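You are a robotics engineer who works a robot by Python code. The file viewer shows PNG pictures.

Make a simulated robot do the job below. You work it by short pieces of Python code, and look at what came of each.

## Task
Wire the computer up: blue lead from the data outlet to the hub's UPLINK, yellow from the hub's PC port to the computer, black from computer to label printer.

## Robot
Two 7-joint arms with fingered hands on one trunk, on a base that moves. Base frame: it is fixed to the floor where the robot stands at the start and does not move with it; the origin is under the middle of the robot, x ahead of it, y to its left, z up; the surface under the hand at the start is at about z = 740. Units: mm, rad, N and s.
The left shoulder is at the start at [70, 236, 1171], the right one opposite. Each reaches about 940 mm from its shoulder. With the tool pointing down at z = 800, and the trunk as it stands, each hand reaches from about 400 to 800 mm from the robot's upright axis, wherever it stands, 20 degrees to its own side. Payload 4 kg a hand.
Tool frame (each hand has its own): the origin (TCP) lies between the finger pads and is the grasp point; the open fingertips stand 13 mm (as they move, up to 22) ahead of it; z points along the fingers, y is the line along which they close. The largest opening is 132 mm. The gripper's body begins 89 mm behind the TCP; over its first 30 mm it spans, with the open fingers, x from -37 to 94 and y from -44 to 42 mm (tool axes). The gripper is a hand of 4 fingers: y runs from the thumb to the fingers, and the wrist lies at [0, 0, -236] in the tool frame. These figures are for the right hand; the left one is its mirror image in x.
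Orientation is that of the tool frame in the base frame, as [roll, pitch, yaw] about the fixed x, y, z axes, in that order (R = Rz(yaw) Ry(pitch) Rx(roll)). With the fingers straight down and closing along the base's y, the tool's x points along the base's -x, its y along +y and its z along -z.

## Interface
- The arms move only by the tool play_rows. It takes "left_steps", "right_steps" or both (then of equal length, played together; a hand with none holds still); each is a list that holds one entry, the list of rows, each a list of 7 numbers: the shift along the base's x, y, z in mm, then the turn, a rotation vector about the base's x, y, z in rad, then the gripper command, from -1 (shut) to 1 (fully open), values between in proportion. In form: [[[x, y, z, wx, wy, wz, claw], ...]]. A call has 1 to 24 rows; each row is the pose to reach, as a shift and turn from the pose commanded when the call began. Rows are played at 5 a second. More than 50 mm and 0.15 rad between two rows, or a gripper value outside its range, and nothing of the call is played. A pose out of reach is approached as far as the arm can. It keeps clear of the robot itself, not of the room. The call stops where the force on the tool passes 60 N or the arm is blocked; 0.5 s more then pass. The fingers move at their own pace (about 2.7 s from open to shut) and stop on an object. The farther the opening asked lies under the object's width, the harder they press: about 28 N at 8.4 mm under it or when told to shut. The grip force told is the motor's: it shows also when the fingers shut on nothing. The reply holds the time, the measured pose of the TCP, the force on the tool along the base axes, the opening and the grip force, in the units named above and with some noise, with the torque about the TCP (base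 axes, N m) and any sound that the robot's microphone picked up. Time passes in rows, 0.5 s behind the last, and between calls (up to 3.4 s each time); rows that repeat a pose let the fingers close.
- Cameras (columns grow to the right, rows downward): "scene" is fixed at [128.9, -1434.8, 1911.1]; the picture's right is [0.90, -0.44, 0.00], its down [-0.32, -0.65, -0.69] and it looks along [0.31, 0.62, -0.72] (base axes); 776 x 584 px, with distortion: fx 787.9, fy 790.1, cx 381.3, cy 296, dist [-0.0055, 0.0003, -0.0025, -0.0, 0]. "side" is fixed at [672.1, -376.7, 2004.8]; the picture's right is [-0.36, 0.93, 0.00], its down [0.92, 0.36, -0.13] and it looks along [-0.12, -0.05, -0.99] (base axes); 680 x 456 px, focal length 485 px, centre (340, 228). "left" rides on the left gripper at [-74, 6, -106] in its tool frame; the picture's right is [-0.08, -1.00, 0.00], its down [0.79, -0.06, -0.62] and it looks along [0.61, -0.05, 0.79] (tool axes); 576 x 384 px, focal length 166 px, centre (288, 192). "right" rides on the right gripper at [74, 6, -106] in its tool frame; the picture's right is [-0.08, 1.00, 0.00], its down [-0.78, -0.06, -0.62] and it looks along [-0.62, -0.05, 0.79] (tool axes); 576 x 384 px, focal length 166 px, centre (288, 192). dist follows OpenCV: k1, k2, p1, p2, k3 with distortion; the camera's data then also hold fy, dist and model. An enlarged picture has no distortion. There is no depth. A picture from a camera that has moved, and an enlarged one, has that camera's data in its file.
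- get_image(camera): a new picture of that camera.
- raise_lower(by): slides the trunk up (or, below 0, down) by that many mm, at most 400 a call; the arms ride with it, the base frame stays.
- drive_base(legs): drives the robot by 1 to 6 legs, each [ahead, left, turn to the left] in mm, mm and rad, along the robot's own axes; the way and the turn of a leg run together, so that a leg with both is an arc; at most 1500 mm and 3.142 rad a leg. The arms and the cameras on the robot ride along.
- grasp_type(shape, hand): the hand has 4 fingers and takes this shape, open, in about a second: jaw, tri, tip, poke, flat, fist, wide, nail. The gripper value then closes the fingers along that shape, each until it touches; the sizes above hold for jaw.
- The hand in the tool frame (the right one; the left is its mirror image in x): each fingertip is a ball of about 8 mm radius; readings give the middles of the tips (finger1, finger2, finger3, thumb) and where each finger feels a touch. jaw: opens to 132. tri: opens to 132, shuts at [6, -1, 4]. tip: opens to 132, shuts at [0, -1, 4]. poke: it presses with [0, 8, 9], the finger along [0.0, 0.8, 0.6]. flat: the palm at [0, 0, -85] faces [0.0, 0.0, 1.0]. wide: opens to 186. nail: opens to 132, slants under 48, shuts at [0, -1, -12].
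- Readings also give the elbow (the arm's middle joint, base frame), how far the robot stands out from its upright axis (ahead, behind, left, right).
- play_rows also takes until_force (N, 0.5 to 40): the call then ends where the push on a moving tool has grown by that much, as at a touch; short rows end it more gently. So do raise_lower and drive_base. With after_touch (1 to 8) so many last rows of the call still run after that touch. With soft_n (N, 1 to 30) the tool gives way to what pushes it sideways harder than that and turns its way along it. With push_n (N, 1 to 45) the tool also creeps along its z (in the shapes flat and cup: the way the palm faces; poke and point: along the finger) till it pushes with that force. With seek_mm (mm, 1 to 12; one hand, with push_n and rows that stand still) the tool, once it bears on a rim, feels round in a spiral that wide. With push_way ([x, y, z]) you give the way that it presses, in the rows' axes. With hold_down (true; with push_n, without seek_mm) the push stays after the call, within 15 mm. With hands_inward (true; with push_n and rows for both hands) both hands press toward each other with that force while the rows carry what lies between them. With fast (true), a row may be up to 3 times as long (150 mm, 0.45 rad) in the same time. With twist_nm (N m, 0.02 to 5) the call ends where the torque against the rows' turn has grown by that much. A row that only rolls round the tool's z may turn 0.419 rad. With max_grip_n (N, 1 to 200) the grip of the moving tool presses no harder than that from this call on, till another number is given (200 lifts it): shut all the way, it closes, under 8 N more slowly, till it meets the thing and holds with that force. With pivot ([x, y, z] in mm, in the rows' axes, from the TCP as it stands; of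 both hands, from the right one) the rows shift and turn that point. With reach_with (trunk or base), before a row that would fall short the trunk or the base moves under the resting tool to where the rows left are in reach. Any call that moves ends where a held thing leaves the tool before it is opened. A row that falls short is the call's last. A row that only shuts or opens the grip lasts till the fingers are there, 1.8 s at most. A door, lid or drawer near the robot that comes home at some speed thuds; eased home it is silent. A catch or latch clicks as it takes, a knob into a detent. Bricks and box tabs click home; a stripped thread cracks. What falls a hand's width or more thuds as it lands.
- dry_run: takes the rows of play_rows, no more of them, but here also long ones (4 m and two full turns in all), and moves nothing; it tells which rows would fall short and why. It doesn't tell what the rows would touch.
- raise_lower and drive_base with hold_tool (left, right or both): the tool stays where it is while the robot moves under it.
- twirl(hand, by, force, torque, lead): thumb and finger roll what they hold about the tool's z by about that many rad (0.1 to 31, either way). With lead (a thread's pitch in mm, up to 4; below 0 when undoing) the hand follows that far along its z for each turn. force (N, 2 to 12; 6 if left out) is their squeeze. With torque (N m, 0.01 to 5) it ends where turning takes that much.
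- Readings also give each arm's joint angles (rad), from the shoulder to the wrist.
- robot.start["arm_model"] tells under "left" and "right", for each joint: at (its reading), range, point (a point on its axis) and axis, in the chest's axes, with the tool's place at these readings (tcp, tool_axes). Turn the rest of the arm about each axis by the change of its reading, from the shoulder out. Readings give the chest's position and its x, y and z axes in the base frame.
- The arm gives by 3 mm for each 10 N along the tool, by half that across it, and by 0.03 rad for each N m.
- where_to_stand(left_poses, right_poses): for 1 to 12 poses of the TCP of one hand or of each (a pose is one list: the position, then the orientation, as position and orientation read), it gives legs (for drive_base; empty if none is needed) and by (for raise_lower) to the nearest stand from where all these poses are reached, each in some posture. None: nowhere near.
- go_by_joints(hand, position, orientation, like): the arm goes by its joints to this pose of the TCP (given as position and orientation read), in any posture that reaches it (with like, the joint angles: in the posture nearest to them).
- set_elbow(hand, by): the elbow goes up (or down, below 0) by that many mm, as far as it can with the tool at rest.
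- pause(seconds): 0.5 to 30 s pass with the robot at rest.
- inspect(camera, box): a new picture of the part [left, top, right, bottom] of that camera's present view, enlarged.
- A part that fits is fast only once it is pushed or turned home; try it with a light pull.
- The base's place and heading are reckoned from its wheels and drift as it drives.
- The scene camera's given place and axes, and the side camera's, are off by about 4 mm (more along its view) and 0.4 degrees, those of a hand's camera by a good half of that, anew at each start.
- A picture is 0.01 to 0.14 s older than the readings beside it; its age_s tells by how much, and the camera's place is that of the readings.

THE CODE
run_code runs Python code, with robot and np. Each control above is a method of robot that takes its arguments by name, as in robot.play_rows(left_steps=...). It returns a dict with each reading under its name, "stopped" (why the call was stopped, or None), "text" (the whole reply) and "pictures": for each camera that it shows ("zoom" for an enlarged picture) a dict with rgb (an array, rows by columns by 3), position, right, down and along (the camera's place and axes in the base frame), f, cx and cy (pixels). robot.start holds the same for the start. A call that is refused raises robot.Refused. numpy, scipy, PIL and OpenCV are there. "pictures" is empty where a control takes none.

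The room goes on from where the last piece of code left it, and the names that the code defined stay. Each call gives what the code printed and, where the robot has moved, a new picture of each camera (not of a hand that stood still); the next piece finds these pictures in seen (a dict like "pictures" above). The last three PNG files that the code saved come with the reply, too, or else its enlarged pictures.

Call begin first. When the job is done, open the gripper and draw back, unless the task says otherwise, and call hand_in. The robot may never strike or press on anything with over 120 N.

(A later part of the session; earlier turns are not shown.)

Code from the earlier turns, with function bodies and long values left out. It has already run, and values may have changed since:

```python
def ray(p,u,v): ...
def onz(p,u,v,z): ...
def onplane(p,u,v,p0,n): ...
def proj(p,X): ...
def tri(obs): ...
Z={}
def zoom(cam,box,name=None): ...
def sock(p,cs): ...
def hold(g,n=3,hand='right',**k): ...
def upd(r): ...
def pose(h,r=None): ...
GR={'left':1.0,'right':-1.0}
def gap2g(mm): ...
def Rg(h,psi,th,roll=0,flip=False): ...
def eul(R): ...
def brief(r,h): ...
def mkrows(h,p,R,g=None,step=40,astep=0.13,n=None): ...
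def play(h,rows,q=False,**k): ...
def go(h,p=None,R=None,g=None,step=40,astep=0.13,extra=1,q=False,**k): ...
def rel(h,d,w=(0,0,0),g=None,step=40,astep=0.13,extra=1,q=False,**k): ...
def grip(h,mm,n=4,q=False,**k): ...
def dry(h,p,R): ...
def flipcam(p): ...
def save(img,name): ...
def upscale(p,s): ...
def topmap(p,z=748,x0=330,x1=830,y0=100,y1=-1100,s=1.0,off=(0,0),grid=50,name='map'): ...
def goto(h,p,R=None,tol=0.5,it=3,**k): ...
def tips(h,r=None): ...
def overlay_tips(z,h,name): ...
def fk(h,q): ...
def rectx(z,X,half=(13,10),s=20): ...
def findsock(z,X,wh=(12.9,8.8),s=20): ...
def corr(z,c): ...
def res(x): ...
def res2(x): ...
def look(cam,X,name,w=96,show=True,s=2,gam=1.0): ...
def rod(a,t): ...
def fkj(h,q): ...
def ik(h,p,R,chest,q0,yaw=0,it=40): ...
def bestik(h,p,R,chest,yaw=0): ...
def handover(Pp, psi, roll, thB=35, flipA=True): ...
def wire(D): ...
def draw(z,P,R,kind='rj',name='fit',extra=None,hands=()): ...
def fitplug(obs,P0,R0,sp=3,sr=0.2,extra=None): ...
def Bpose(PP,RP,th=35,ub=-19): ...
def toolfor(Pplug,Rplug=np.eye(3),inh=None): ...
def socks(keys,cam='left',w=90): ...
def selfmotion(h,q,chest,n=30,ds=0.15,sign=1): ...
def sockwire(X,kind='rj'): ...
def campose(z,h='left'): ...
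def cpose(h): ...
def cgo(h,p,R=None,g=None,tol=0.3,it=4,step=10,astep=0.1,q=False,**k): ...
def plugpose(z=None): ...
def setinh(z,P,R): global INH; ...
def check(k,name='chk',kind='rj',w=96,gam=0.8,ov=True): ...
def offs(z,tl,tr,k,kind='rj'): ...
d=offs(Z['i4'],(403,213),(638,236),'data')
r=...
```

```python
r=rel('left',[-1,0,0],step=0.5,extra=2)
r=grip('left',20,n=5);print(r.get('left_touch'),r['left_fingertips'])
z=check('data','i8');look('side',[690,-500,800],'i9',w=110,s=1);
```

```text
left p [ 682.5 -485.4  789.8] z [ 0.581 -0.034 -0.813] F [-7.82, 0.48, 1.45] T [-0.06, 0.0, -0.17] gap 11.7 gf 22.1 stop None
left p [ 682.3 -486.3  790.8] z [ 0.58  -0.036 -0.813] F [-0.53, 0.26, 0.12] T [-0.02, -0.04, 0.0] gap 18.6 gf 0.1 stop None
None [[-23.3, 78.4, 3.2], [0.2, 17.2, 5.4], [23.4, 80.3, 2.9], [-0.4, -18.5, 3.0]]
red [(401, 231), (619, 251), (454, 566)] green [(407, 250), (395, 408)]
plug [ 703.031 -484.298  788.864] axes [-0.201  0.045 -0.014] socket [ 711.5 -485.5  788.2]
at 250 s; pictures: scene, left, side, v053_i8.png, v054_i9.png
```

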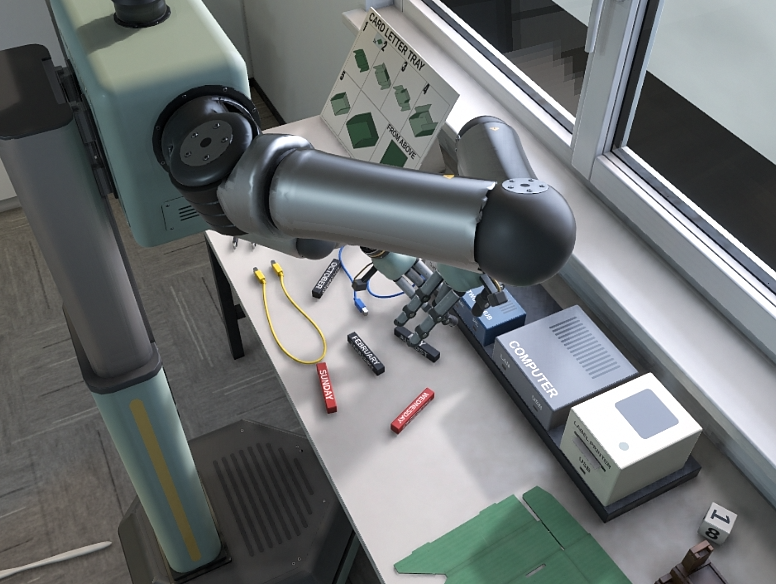

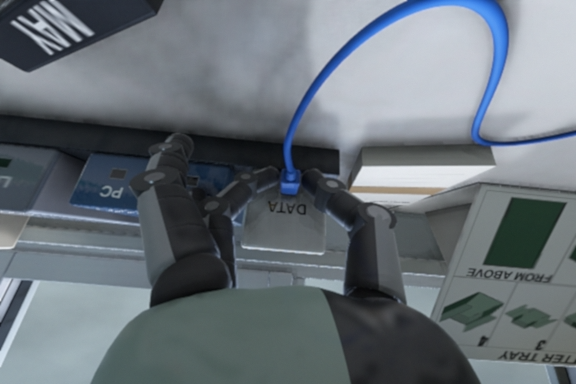

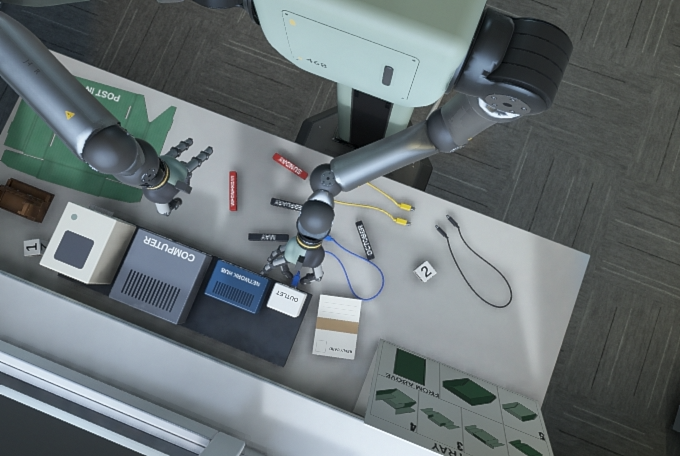

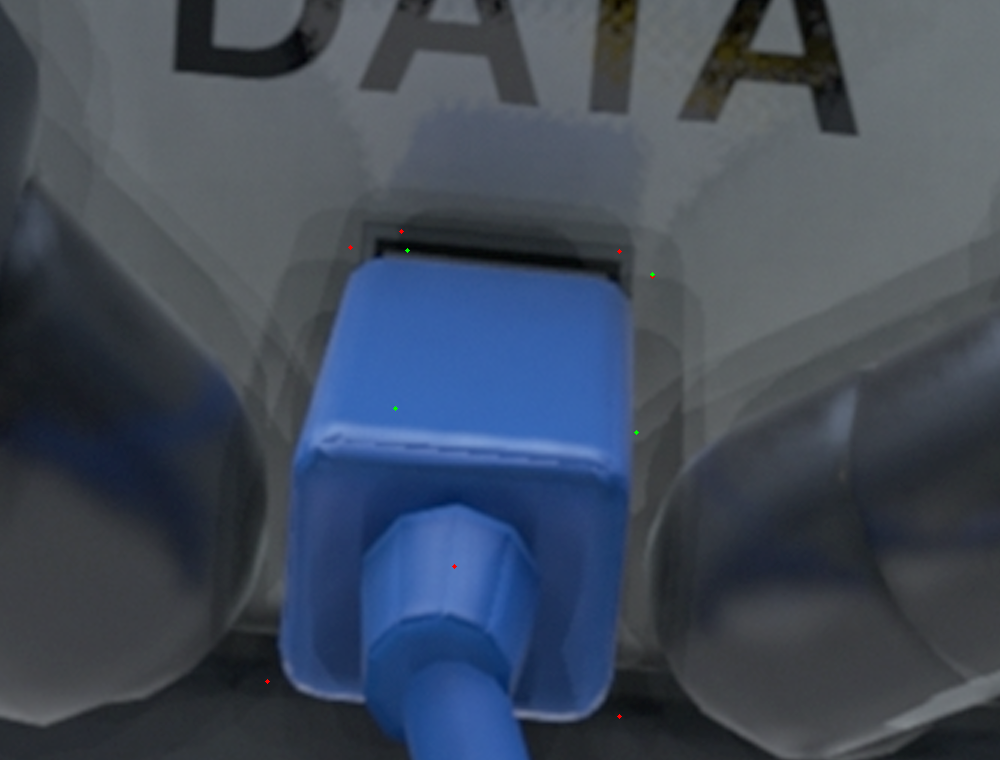

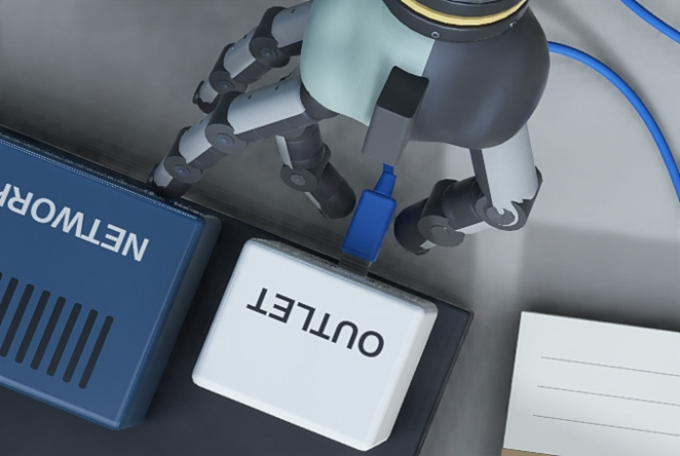

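```python
r=rel('left',[-14,0,0],step=3,extra=2,until_force=3)
r=grip('left',2,n=8,max_grip_n=8);print(r.get('left_touch'),r['left_fingertips'])
z=check('data','j1',ov=False)
for i in range(3):
    r=rel('left',[2.5,0,0],step=0.7,extra=3,until_force=8);print(r.get('left_touch'))
    if r['stopped']: break
z=check('data','j2',ov=False);look('side',[690,-500,800],'j3',w=110,s=1);
```

```text
left p [ 669.6 -486.4  790.7] z [ 0.58  -0.028 -0.814] F [-0.29, -0.12, 0.11] T [0.0, 0.01, -0.01] gap 19.3 gf 0.1 stop None
left p [ 669.1 -486.5  791. ] z [ 0.58  -0.028 -0.814] F [-0.92, 0.17, 0.28] T [0.03, 0.01, 0.0] gap 6.2 gf 3.9 stop None
[None, [2.5, 7.8, 7.1], None, [3.7, -7.5, 6.9]] [[-23.4, 89.6, -0.8], [-0.4, 12.8, 6.2], [23.1, 88.8, -1.3], [-0.5, -13.2, 3.9]]
plug [ 692.306 -484.017  788.576] axes [-0.111  0.163  0.352] socket [ 711.5 -485.5  788.2]
left p [ 669.8 -486.8  790.3] z [ 0.577 -0.03  -0.816] F [-5.28, 0.11, 0.31] T [0.0, 0.02, 0.03] gap 7.8 gf 8.3 stop None
[None, [2.9, 8.3, 6.4], None, [2.7, -7.2, 5.9]]
left p [ 670.3 -487.3  790.8] z [ 0.575 -0.031 -0.818] F [-10.27, 0.36, 0.41] T [-0.05, 0.03, 0.05] gap 8.4 gf 7.6 stop None
[None, [1.7, 7.4, 5.7], None, [3.6, -6.7, 5.4]]
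left p [ 672.1 -486.2  789.9] z [ 0.573 -0.032 -0.819] F [-13.29, 0.42, 0.59] T [-0.01, 0.03, 0.02] gap 8.7 gf 8.0 stop None
[None, [2.2, 7.8, 5.8], None, [2.5, -7.4, 5.0]]
plug [ 693.858 -487.045  788.365] axes [-0.189  0.488  0.166] socket [ 711.5 -485.5  788.2]
at 259 s; pictures: scene, left, side, v055_j1.png, v056_j2.png, v057_j3.png
```

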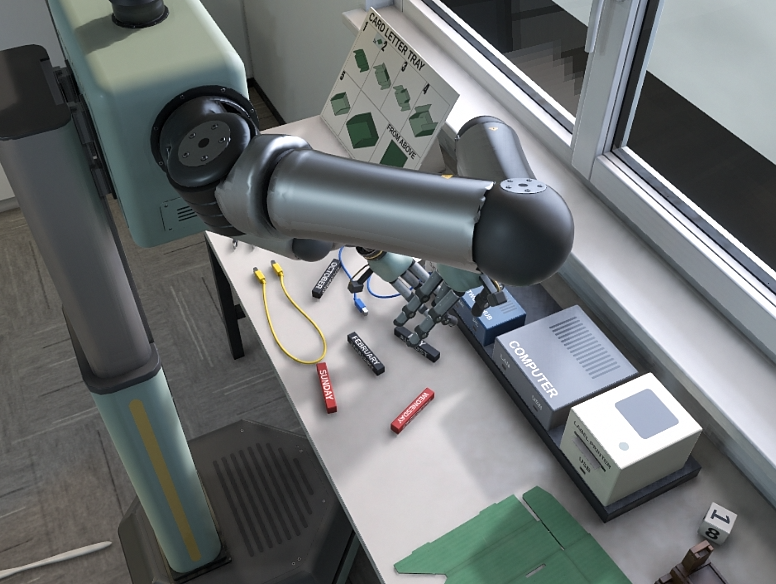

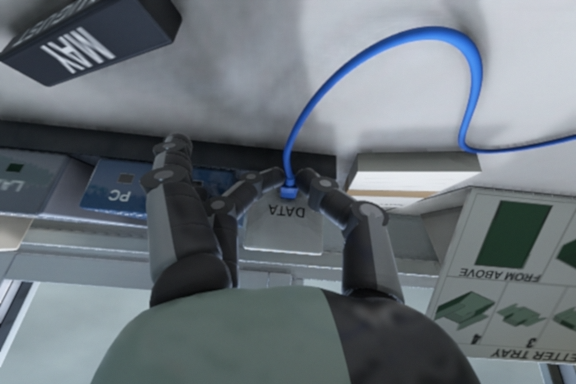

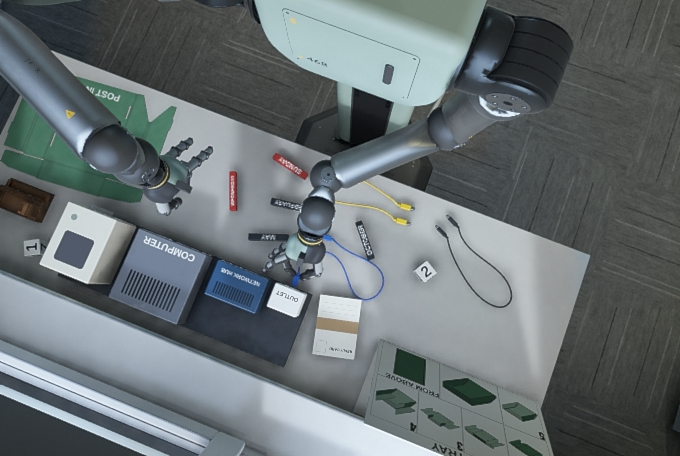

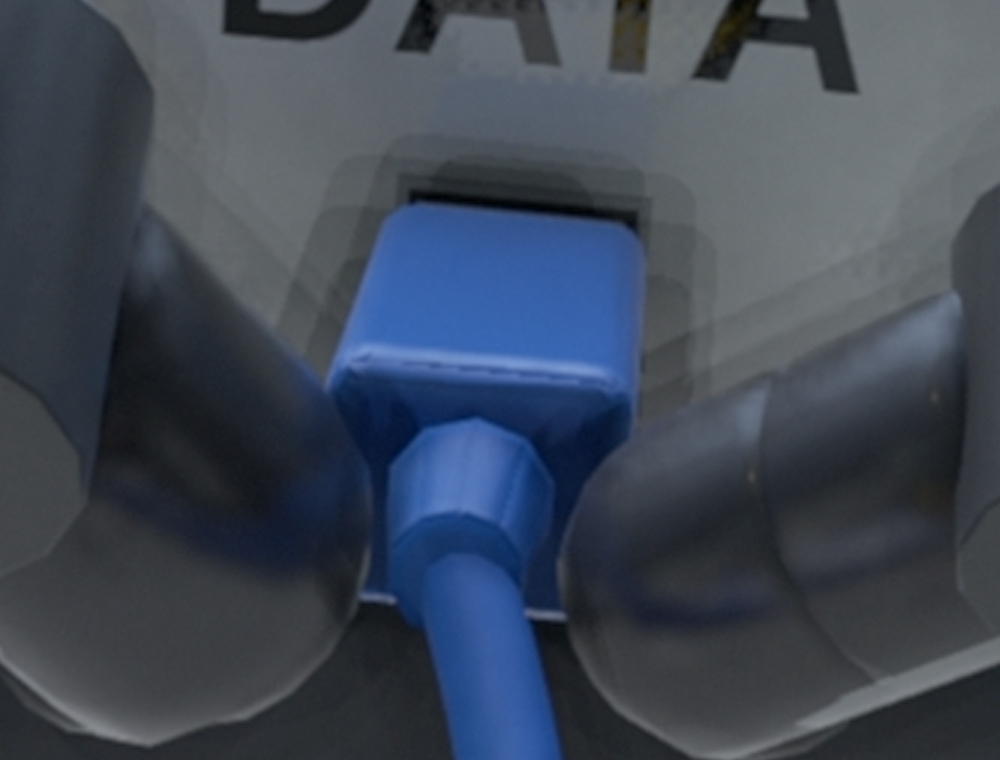

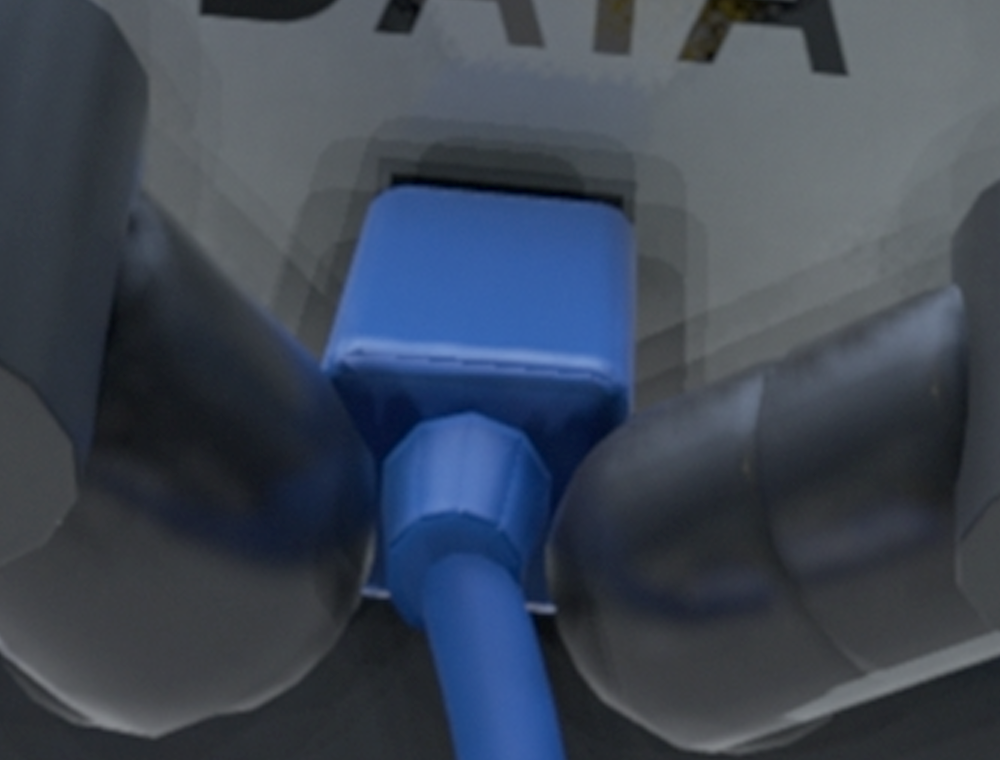

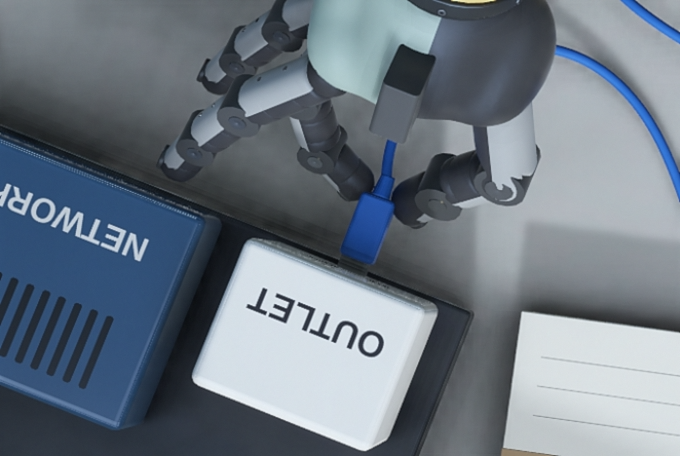

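```python
r=grip('left',0,n=4,max_grip_n=14) if False else play('left',[[0,0,0,0,0,0,GR['left']]]*4,max_grip_n=14);print(r.get('left_touch'))
for i in range(3):
    r=rel('left',[1.5,0,0.2],step=0.5,extra=3,until_force=8);print(r.get('left_touch'))
    if r['stopped'] or r['left_mean force'][0]<-21: break
z=check('data','j4',ov=False);look('side',[690,-500,800],'j5',w=110,s=1);
```

```text
left p [ 672.  -486.2  789.8] z [ 0.573 -0.032 -0.819] F [-13.16, 0.36, 0.42] T [-0.01, 0.03, -0.05] gap 8.3 gf 13.9 stop None
[None, [2.5, 7.8, 6.5], None, [3.3, -6.6, 5.4]]
left p [ 676.5 -486.2  791.1] z [ 0.573 -0.03  -0.819] F [-8.6, 0.21, -0.17] T [0.01, 0.07, 0.0] gap 7.9 gf 13.8 stop None
   > heard: snap
[None, [2.9, 8.4, 7.2], None, [3.3, -6.1, 6.3]]
left p [ 676.7 -486.5  790.8] z [ 0.573 -0.031 -0.819] F [-11.18, 1.55, 0.11] T [-0.02, 0.01, -0.01] gap 7.9 gf 14.3 stop None
[None, [2.4, 8.3, 6.3], None, [3.5, -6.4, 5.2]]
left p [ 676.2 -486.2  790.8] z [ 0.573 -0.033 -0.819] F [-14.29, 0.77, 0.98] T [0.0, 0.07, 0.01] gap 7.9 gf 14.0 stop None
[None, [3.4, 8.0, 6.6], None, [3.2, -6.4, 5.2]]
plug [ 697.684 -484.886  788.557] axes [-0.171  0.573  0.224] socket [ 711.5 -485.5  788.2]
at 265 s; pictures: scene, left, side, v058_j4.png, v059_j5.png
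```

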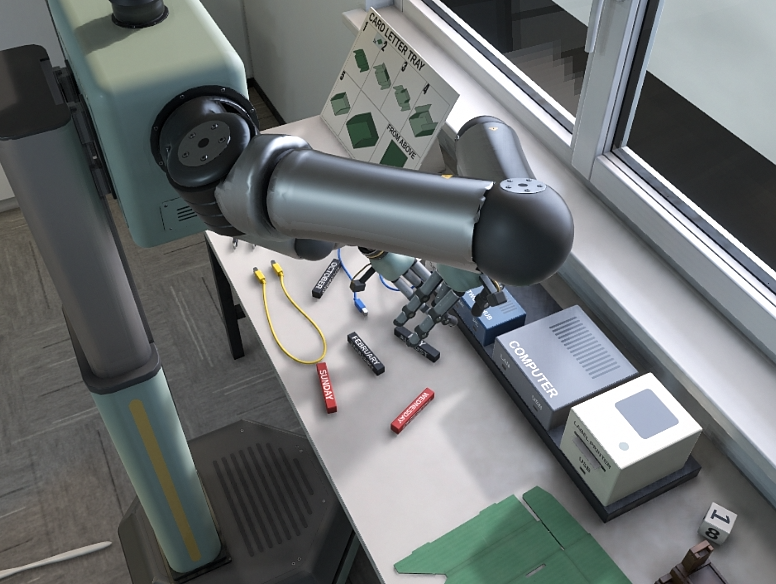

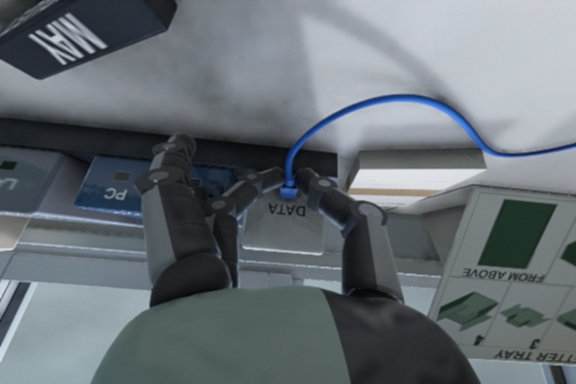

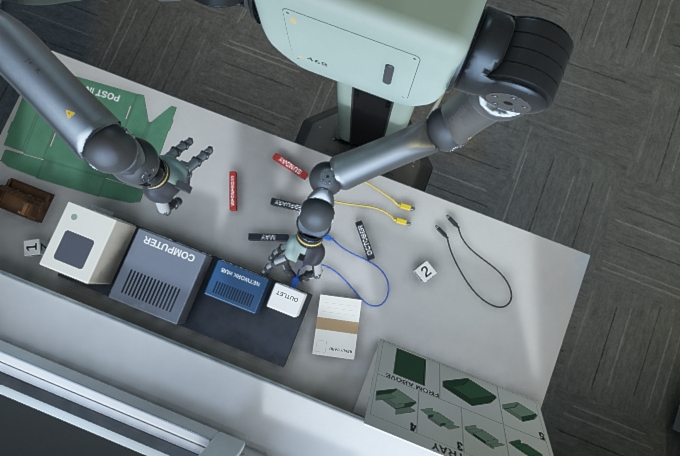

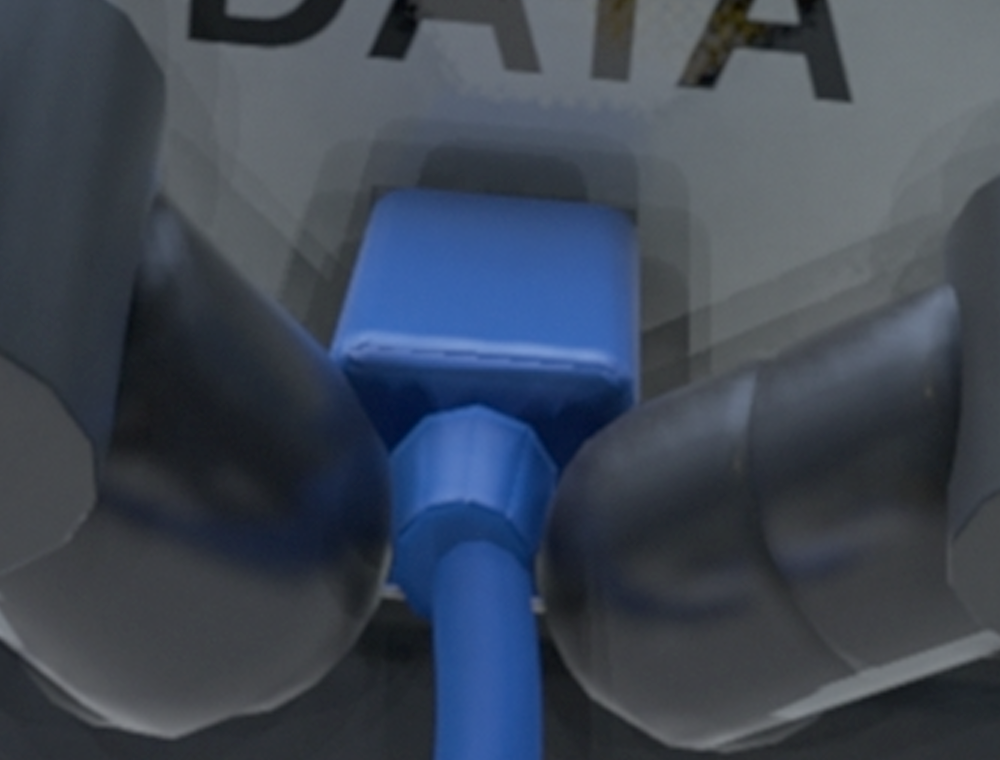

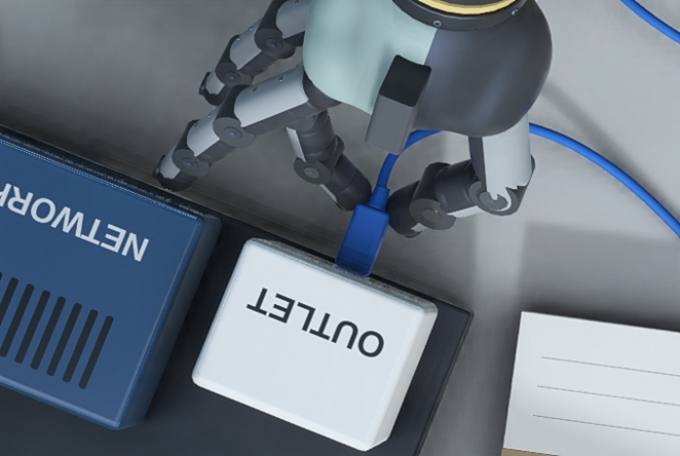

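```python
r=rel('left',[-6,0,0],step=1,extra=3)
for i in range(4):
    r=rel('left',[-1.2,0,0],step=0.6,extra=3);print(r.get('left_touch'))
    if r['left_mean force'][0]>3: break
look('side',[690,-500,800],'j6',w=110,s=1)
r=grip('left',26,n=5,max_grip_n=22)
r=rel('left',[-15,0,35],step=6,until_force=4)
r=rel('left',[-40,60,100],step=20)
look('side',[640,-430,780],'j7',w=200,s=1);
```

```text
left p [ 674.7 -487.3  792.3] z [ 0.575 -0.03  -0.818] F [-7.33, 0.65, 0.03] T [-0.03, -0.02, -0.03] gap 5.9 gf 13.8 stop None
left p [ 674.6 -487.3  792.4] z [ 0.576 -0.032 -0.817] F [-4.22, 0.22, 0.01] T [-0.02, 0.01, -0.02] gap 5.8 gf 13.6 stop None
[None, [4.2, 6.3, 9.5], None, [3.9, -6.0, 5.0]]
left p [ 674.5 -487.1  792.5] z [ 0.577 -0.032 -0.816] F [-2.25, -0.38, 0.06] T [-0.05, 0.0, -0.06] gap 5.4 gf 13.9 stop None
[None, [4.4, 5.7, 8.9], None, [3.0, -5.4, 5.2]]
left p [ 674.2 -486.9  792. ] z [ 0.581 -0.033 -0.813] F [1.38, -0.57, 0.96] T [-0.04, -0.03, -0.06] gap 5.0 gf 13.8 stop None
[None, [4.2, 5.9, 8.6], None, [1.8, -4.4, 4.0]]
left p [ 673.3 -487.1  791. ] z [ 0.582 -0.029 -0.813] F [5.68, -0.24, 0.35] T [-0.01, 0.01, -0.09] gap 4.2 gf 13.7 stop None
[None, [4.4, 6.1, 8.7], None, [1.6, -3.7, 3.0]]
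left p [ 673.2 -487.5  791.3] z [ 0.579 -0.029 -0.815] F [0.37, -0.05, -0.1] T [-0.01, -0.01, 0.01] gap 27.0 gf 0.2 stop None
left p [ 656.4 -486.7  825.5] z [ 0.579 -0.029 -0.815] F [0.0, 0.4, 0.8] T [0.03, -0.03, 0.04] gap 27.0 gf 0.1 stop None
left p [ 616.3 -423.8  926.1] z [ 0.582 -0.03  -0.812] F [0.2, 0.2, -0.7] T [0.03, 0.05, -0.02] gap 27.0 gf 0.1 stop None
at 280 s; pictures: scene, left, side, v060_j6.png, v061_j7.png
```

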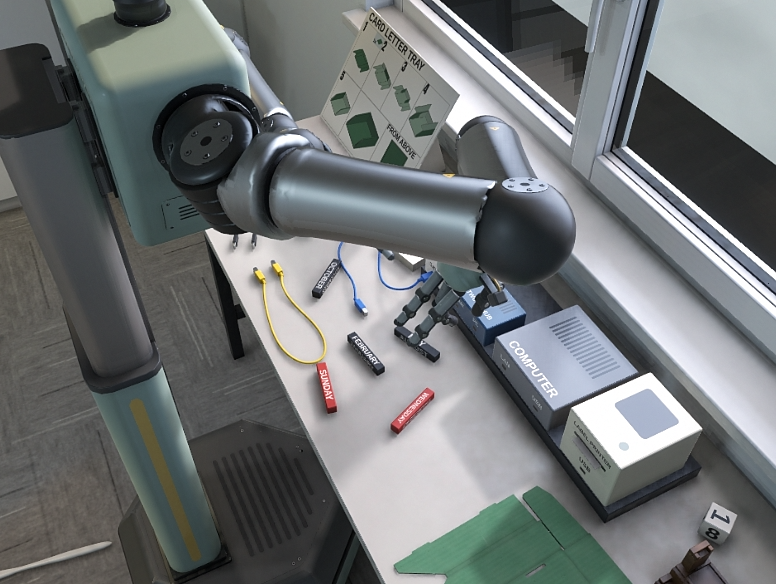

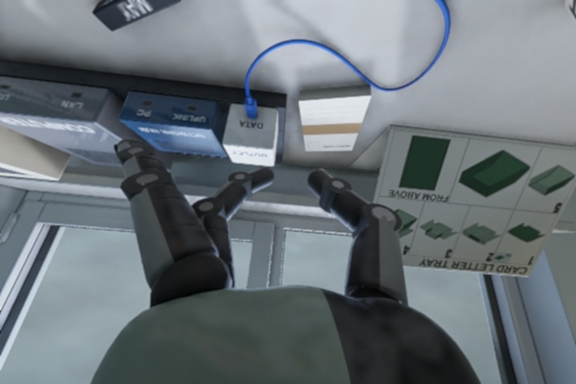

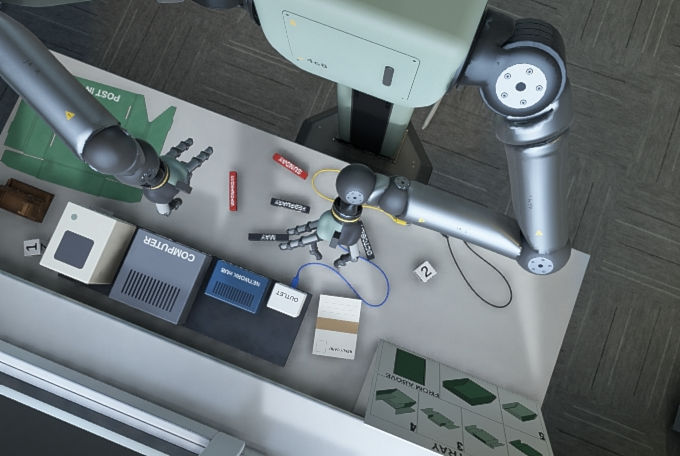

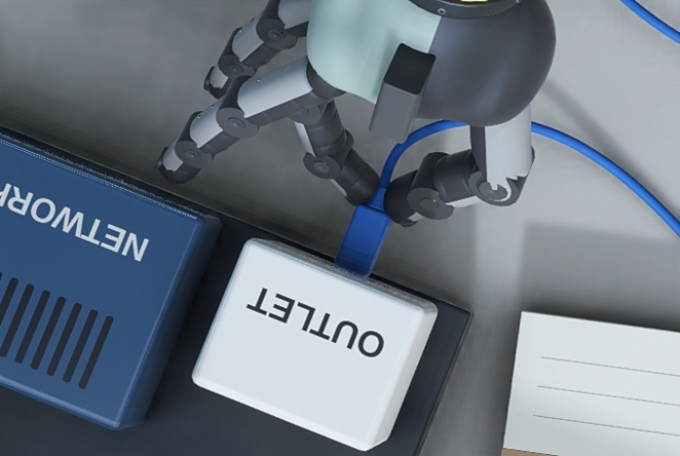

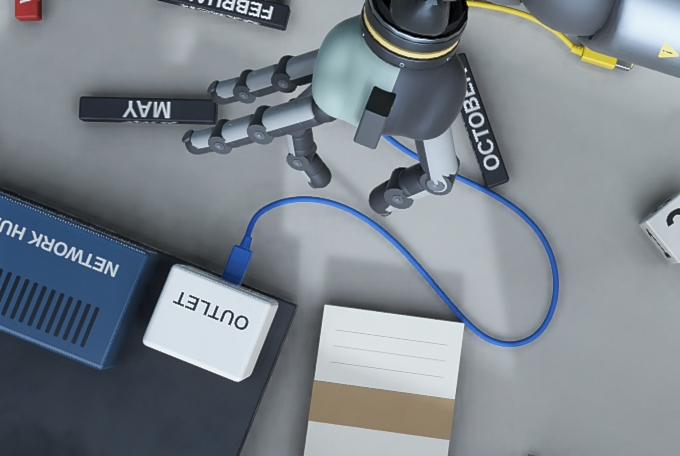

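```python
r=go('left',[610,-215,930],Rg('left',0,20));print(r['left_joint angles'])
r=go('right',[575,-470,830],Rg('right',85,0),g=gap2g(26),extra=3);print(r['right_joint angles'])
look('right',[575,-450,750],'k1',w=96);look('scene',[575,-445,770],'k2',w=100,s=1);
```

```text
left p [ 611.7 -216.4  928.5] z [ 0.347  0.005 -0.938] F [0.3, -0.1, -0.4] T [0.02, 0.02, 0.01] gap 27.0 gf 0.0 stop None
[-0.227, 0.487, -0.38, 2.386, 1.047, -1.752, -2.026]
right p [ 572.4 -468.2  829.9] z [-0.004 -0.004 -1.   ] F [0.18, 0.21, -0.21] T [0.0, -0.02, 0.01] gap 26.6 gf 0.0 stop None
[1.414, 0.056, -2.096, 1.784, -1.079, -0.26, 0.218]
at 286 s; pictures: scene, right, left, side, v062_k1.png, v063_k2.png
```

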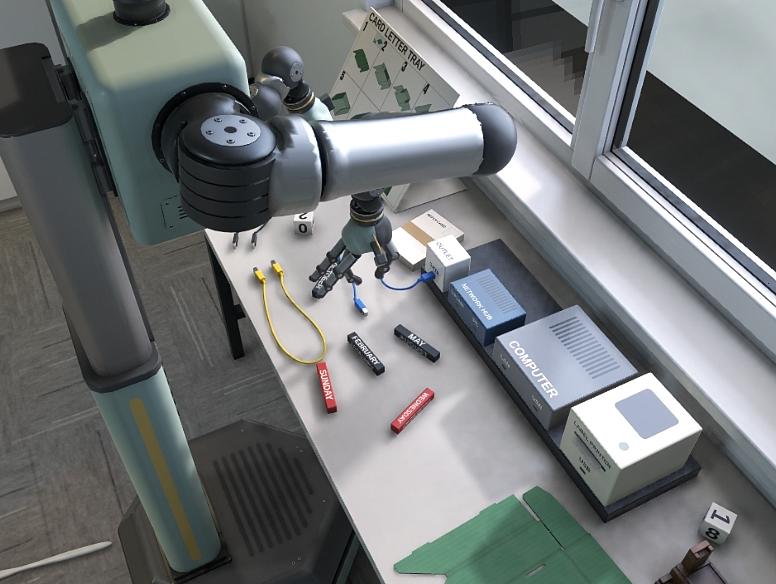

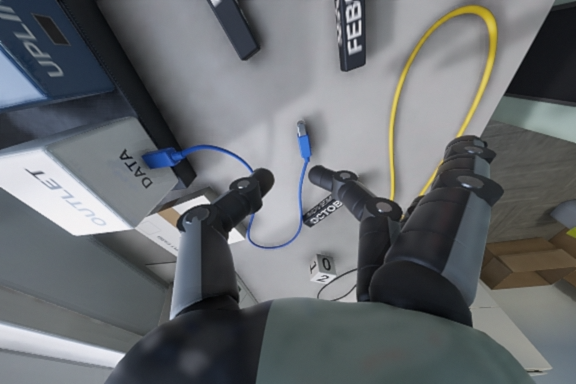

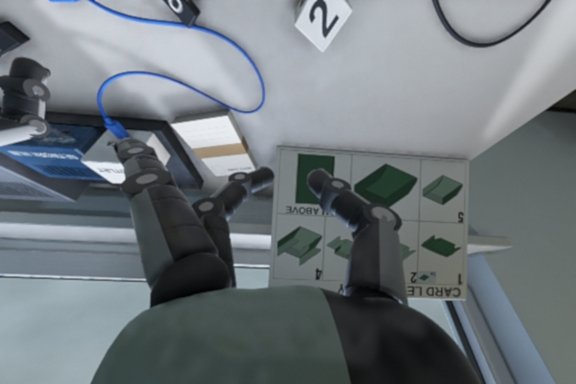

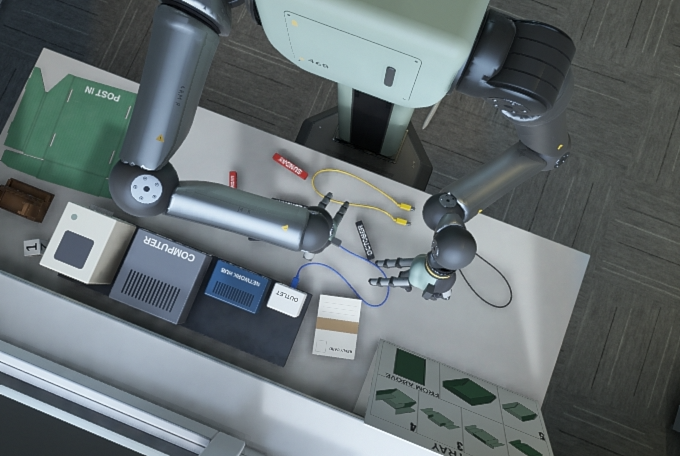

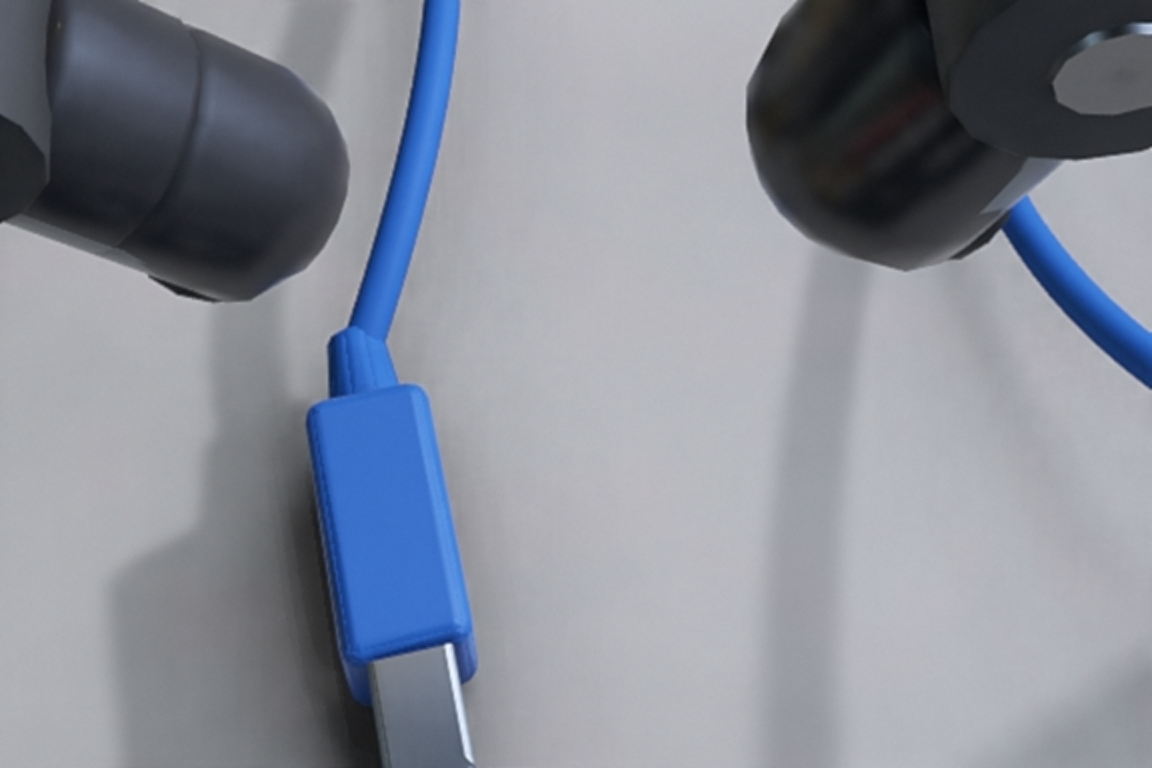

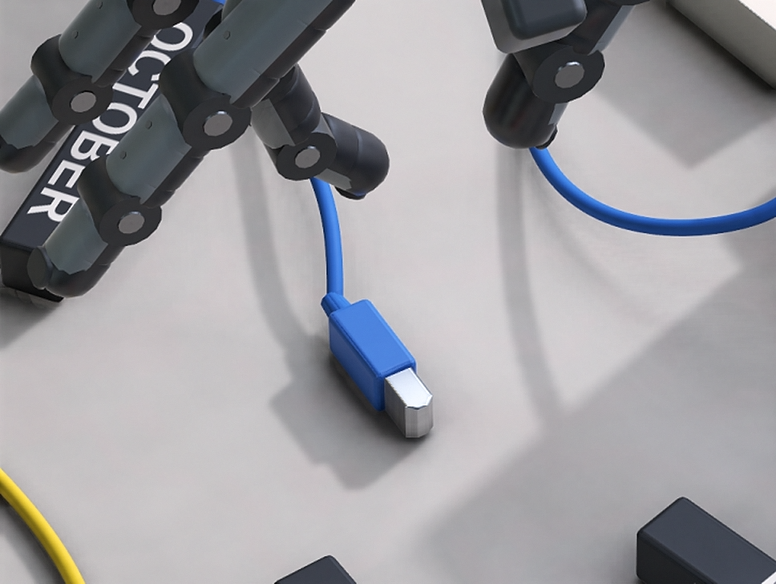

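```python
TZ=739.5
def tableplug(z,fl,fr,rl,rr,top=14.2):
    a,b,c,d=[onz(z,*x,TZ+top) for x in(fl,fr,rl,rr)];F=(a+b)/2;Rr=(c+d)/2;u=F-Rr;L=np.linalg.norm(u);u/=L
    psi=np.degrees(np.arctan2(u[1],u[0]));print('front',F,'psi',psi.round(1),'L',L.round(1),'T',np.linalg.norm(a-b).round(1));return F+0.4*u,psi
F,psi=tableplug(Z['k1'],(345,667),(470,640),(307,410),(425,387))
def over(F,psi,flip=True,zz=772,ua=-4.5,gap=24):
    u=np.array([np.cos(np.radians(psi)),np.sin(np.radians(psi)),0]);P=F+ua*u;RA=Rg('right',psi+180*flip,0)
    return go('right',[P[0],P[1],zz],RA,g=gap2g(gap),step=12,extra=3,until_force=4)
r=over(F,psi);look('right',F,'k3',w=96);
```

```text
front [ 557.169 -474.84   753.7  ] psi -87.6 L 25.9 T 11.6
right p [ 559.  -472.8  771.9] z [ 0.003 -0.002 -1.   ] F [0.11, -0.06, -0.12] T [0.0, 0.02, 0.0] gap 23.9 gf 0.0 stop None
at 289 s; pictures: scene, right, side, v064_k3.png
```

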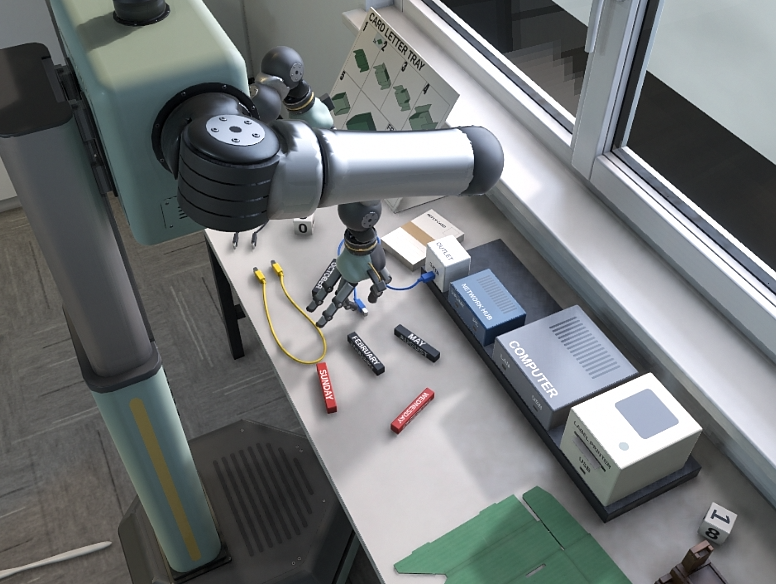

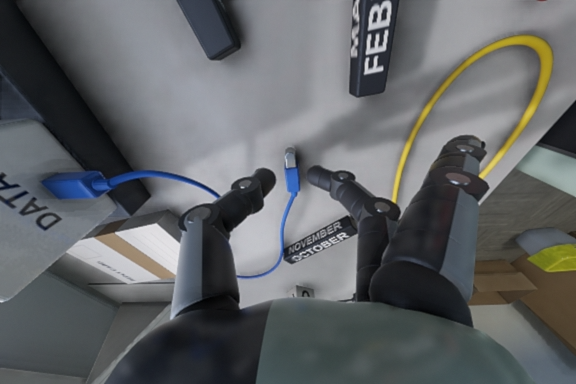

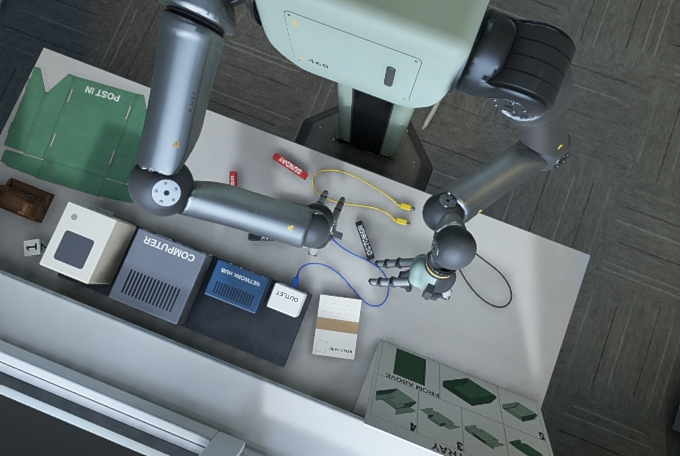

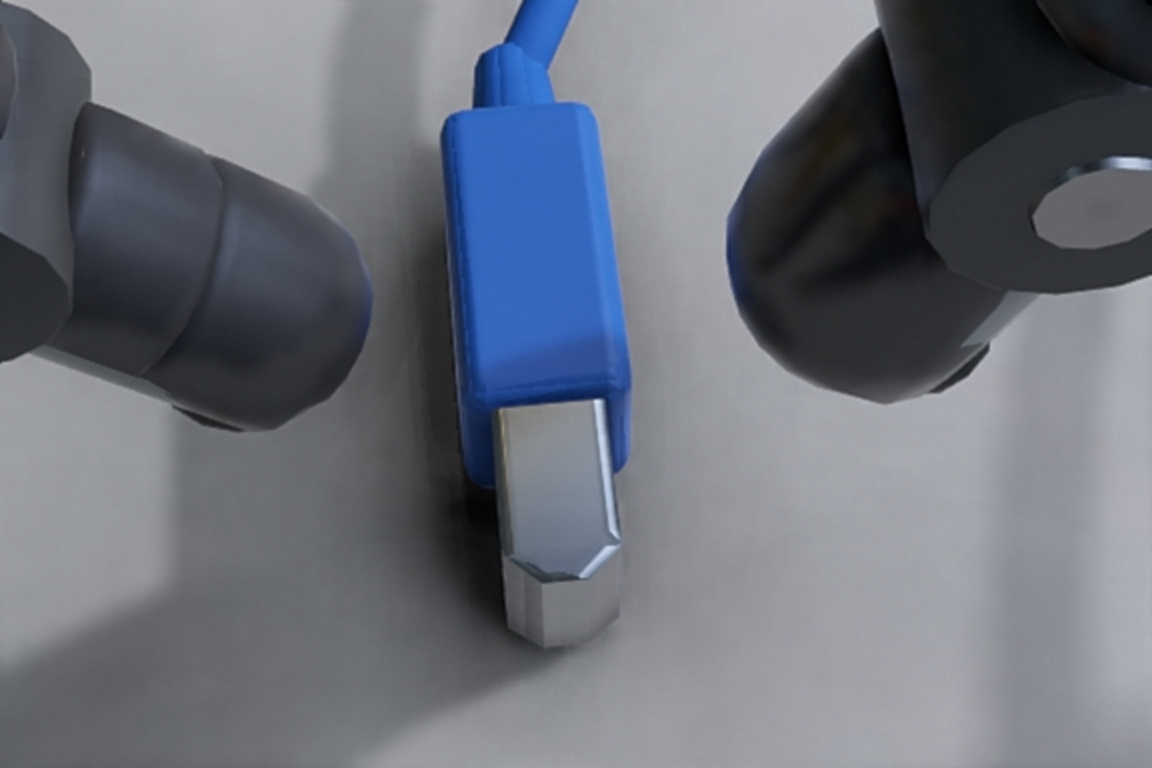

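```python
def pick(z,F,psi,ua=-4.5,force=12,cmd=2):
    u=np.array([np.cos(np.radians(psi)),np.sin(np.radians(psi)),0]);P=F+ua*u;p,R=campose(z,'right');d=P-p;print('corr',d[:2])
    r=rel('right',[d[0],d[1],762-p[2]],step=4,until_force=3,q=True)
    r=rel('right',[0,0,-10],step=0.8,until_force=1.8);print(r.get('right_touch'))
    r=rel('right',[0,0,0.6],q=True)
    r=grip('right',cmd,n=9,max_grip_n=force);print(r.get('right_touch'))
    return r
F,psi=tableplug(Z['k3'],(467,404),(631,385),(442,121),(594,105))
r=pick(Z['k3'],F,psi)
r=rel('right',[0,0,30],step=5);print(r.get('right_touch'))
look('right',pose('right')[0],'k4',w=96,s=1);
```

```text
front [ 557.192 -473.783  753.7  ] psi -86.5 L 25.1 T 11.6
corr [-1.032  2.927]
right p [ 557.8 -469.8  754.1] z [ 0.003 -0.002 -1.   ] F [0.5, -0.2, -0.3] T [0.0, 0.01, 0.01] gap 25.0 gf 0.1 stop stopped in row 13 (right hand): the force on the tool changed by as much as was asked; the commanded pose now lies on the row's line, as far along as the tool got
   > stopped in row 13 (right hand): the force on the tool changed by as much as was asked; the commanded pose now lies on the row's line, as far along as the tool got
None
right p [ 558.4 -471.1  753.8] z [ 0.003 -0.002 -1.   ] F [-0.15, -0.05, 0.08] T [0.01, 0.01, 0.0] gap 10.2 gf 12.5 stop None
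[None, [0.4, 5.7, 4.4], None, [-0.2, -6.9, 3.7]]
right p [ 555.7 -468.4  785.4] z [ 0.005 -0.002 -1.   ] F [-0.7, -0.2, 0.0] T [0.03, -0.02, 0.02] gap 10.2 gf 12.2 stop None
[None, [-0.1, 6.0, 4.0], None, [0.1, -6.6, 2.6]]
at 298 s; pictures: scene, right, side, v065_k4.png
```

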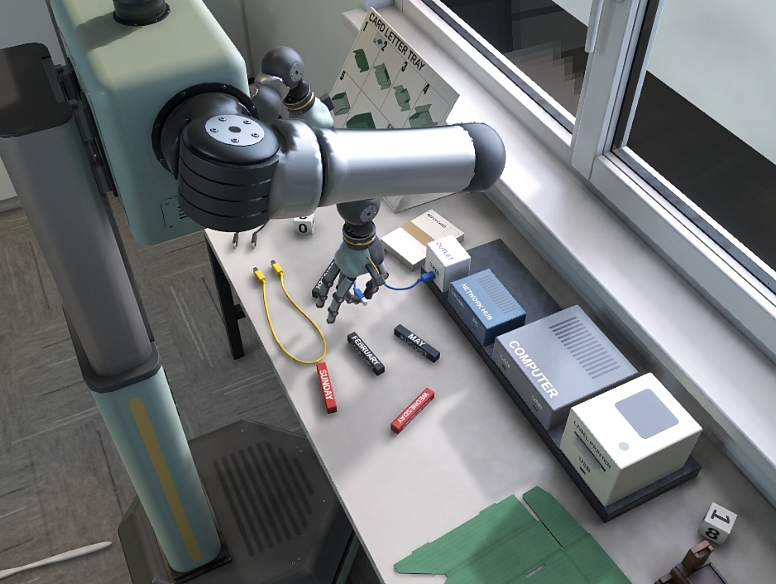

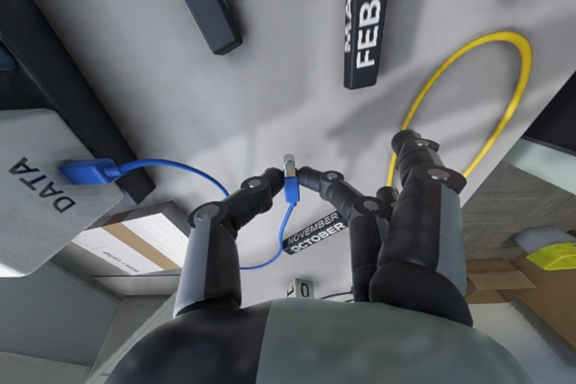

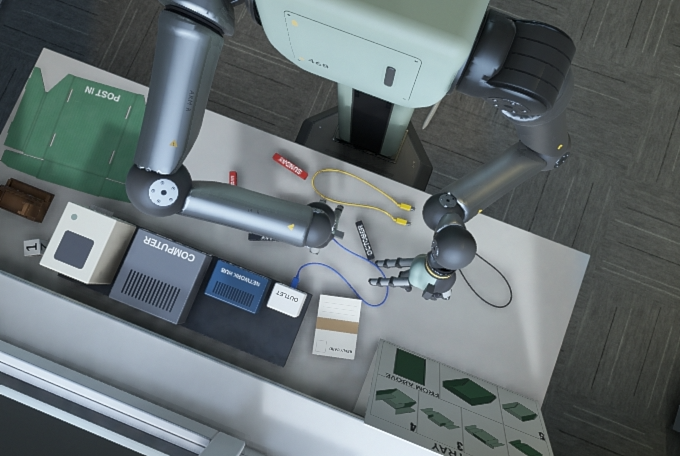

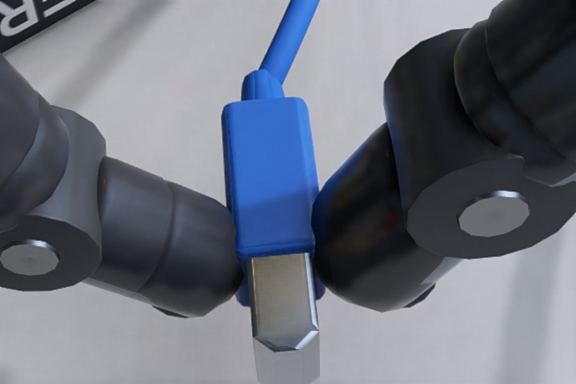

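```python
HP=np.array([628,-535,905.]);A,B=handover(HP,-90,-25)
r=rel('right',[15,0,70],step=12,q=True)
r=go('right',A[0],A[1],step=12,astep=0.06);print(r['right_joint angles'])
r=upd(robot.drive_base(legs=[[0,-85,0]],hold_tool='right'));brief(r,'right');brief(r,'left');print(r['robot x, y, heading'])
pre=B[0]+np.array([-35,120,20]);dry('left',pre,B[1])
```

```text
right p [ 633.4 -530.8  913.4] z [-0.425 -0.001 -0.905] F [-0.2, -0.3, -0.2] T [-0.03, 0.03, 0.01] gap 10.1 gf 12.0 stop None
[1.559, 0.192, -2.033, 1.494, -1.227, 0.443, -0.291]
right p [ 631.4 -529.3  913.7] z [-0.425 -0.001 -0.905] F [0.6, -0.5, 0.1] T [-0.02, -0.01, -0.03] gap 10.1 gf 12.1 stop None
left p [ 611.  -300.2  928.9] z [ 0.346 -0.    -0.938] F [1.1, -0.7, 0.4] T [0.03, 0.01, 0.01] gap 27.0 gf 0.0 stop None
[218.1, -567.0, 0.001]
left hand would fall short: row 2, 3, 4, 5, 6, 7, 8 (row 2: the arm would meet the robot's body; short by 4.0 mm and 0.087 rad; another posture of the arm reaches the last pose; with reach_with the robot looks for a place from which the rows are in reach)
left fingertips at the last pose, as now bent (base frame): [[551.0, -368.0, 834.0], [585.0, -396.0, 906.0], [527.0, -406.0, 845.0], [602.0, -396.0, 947.0]]
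at 305 s; pictures: scene, right, left, side
```

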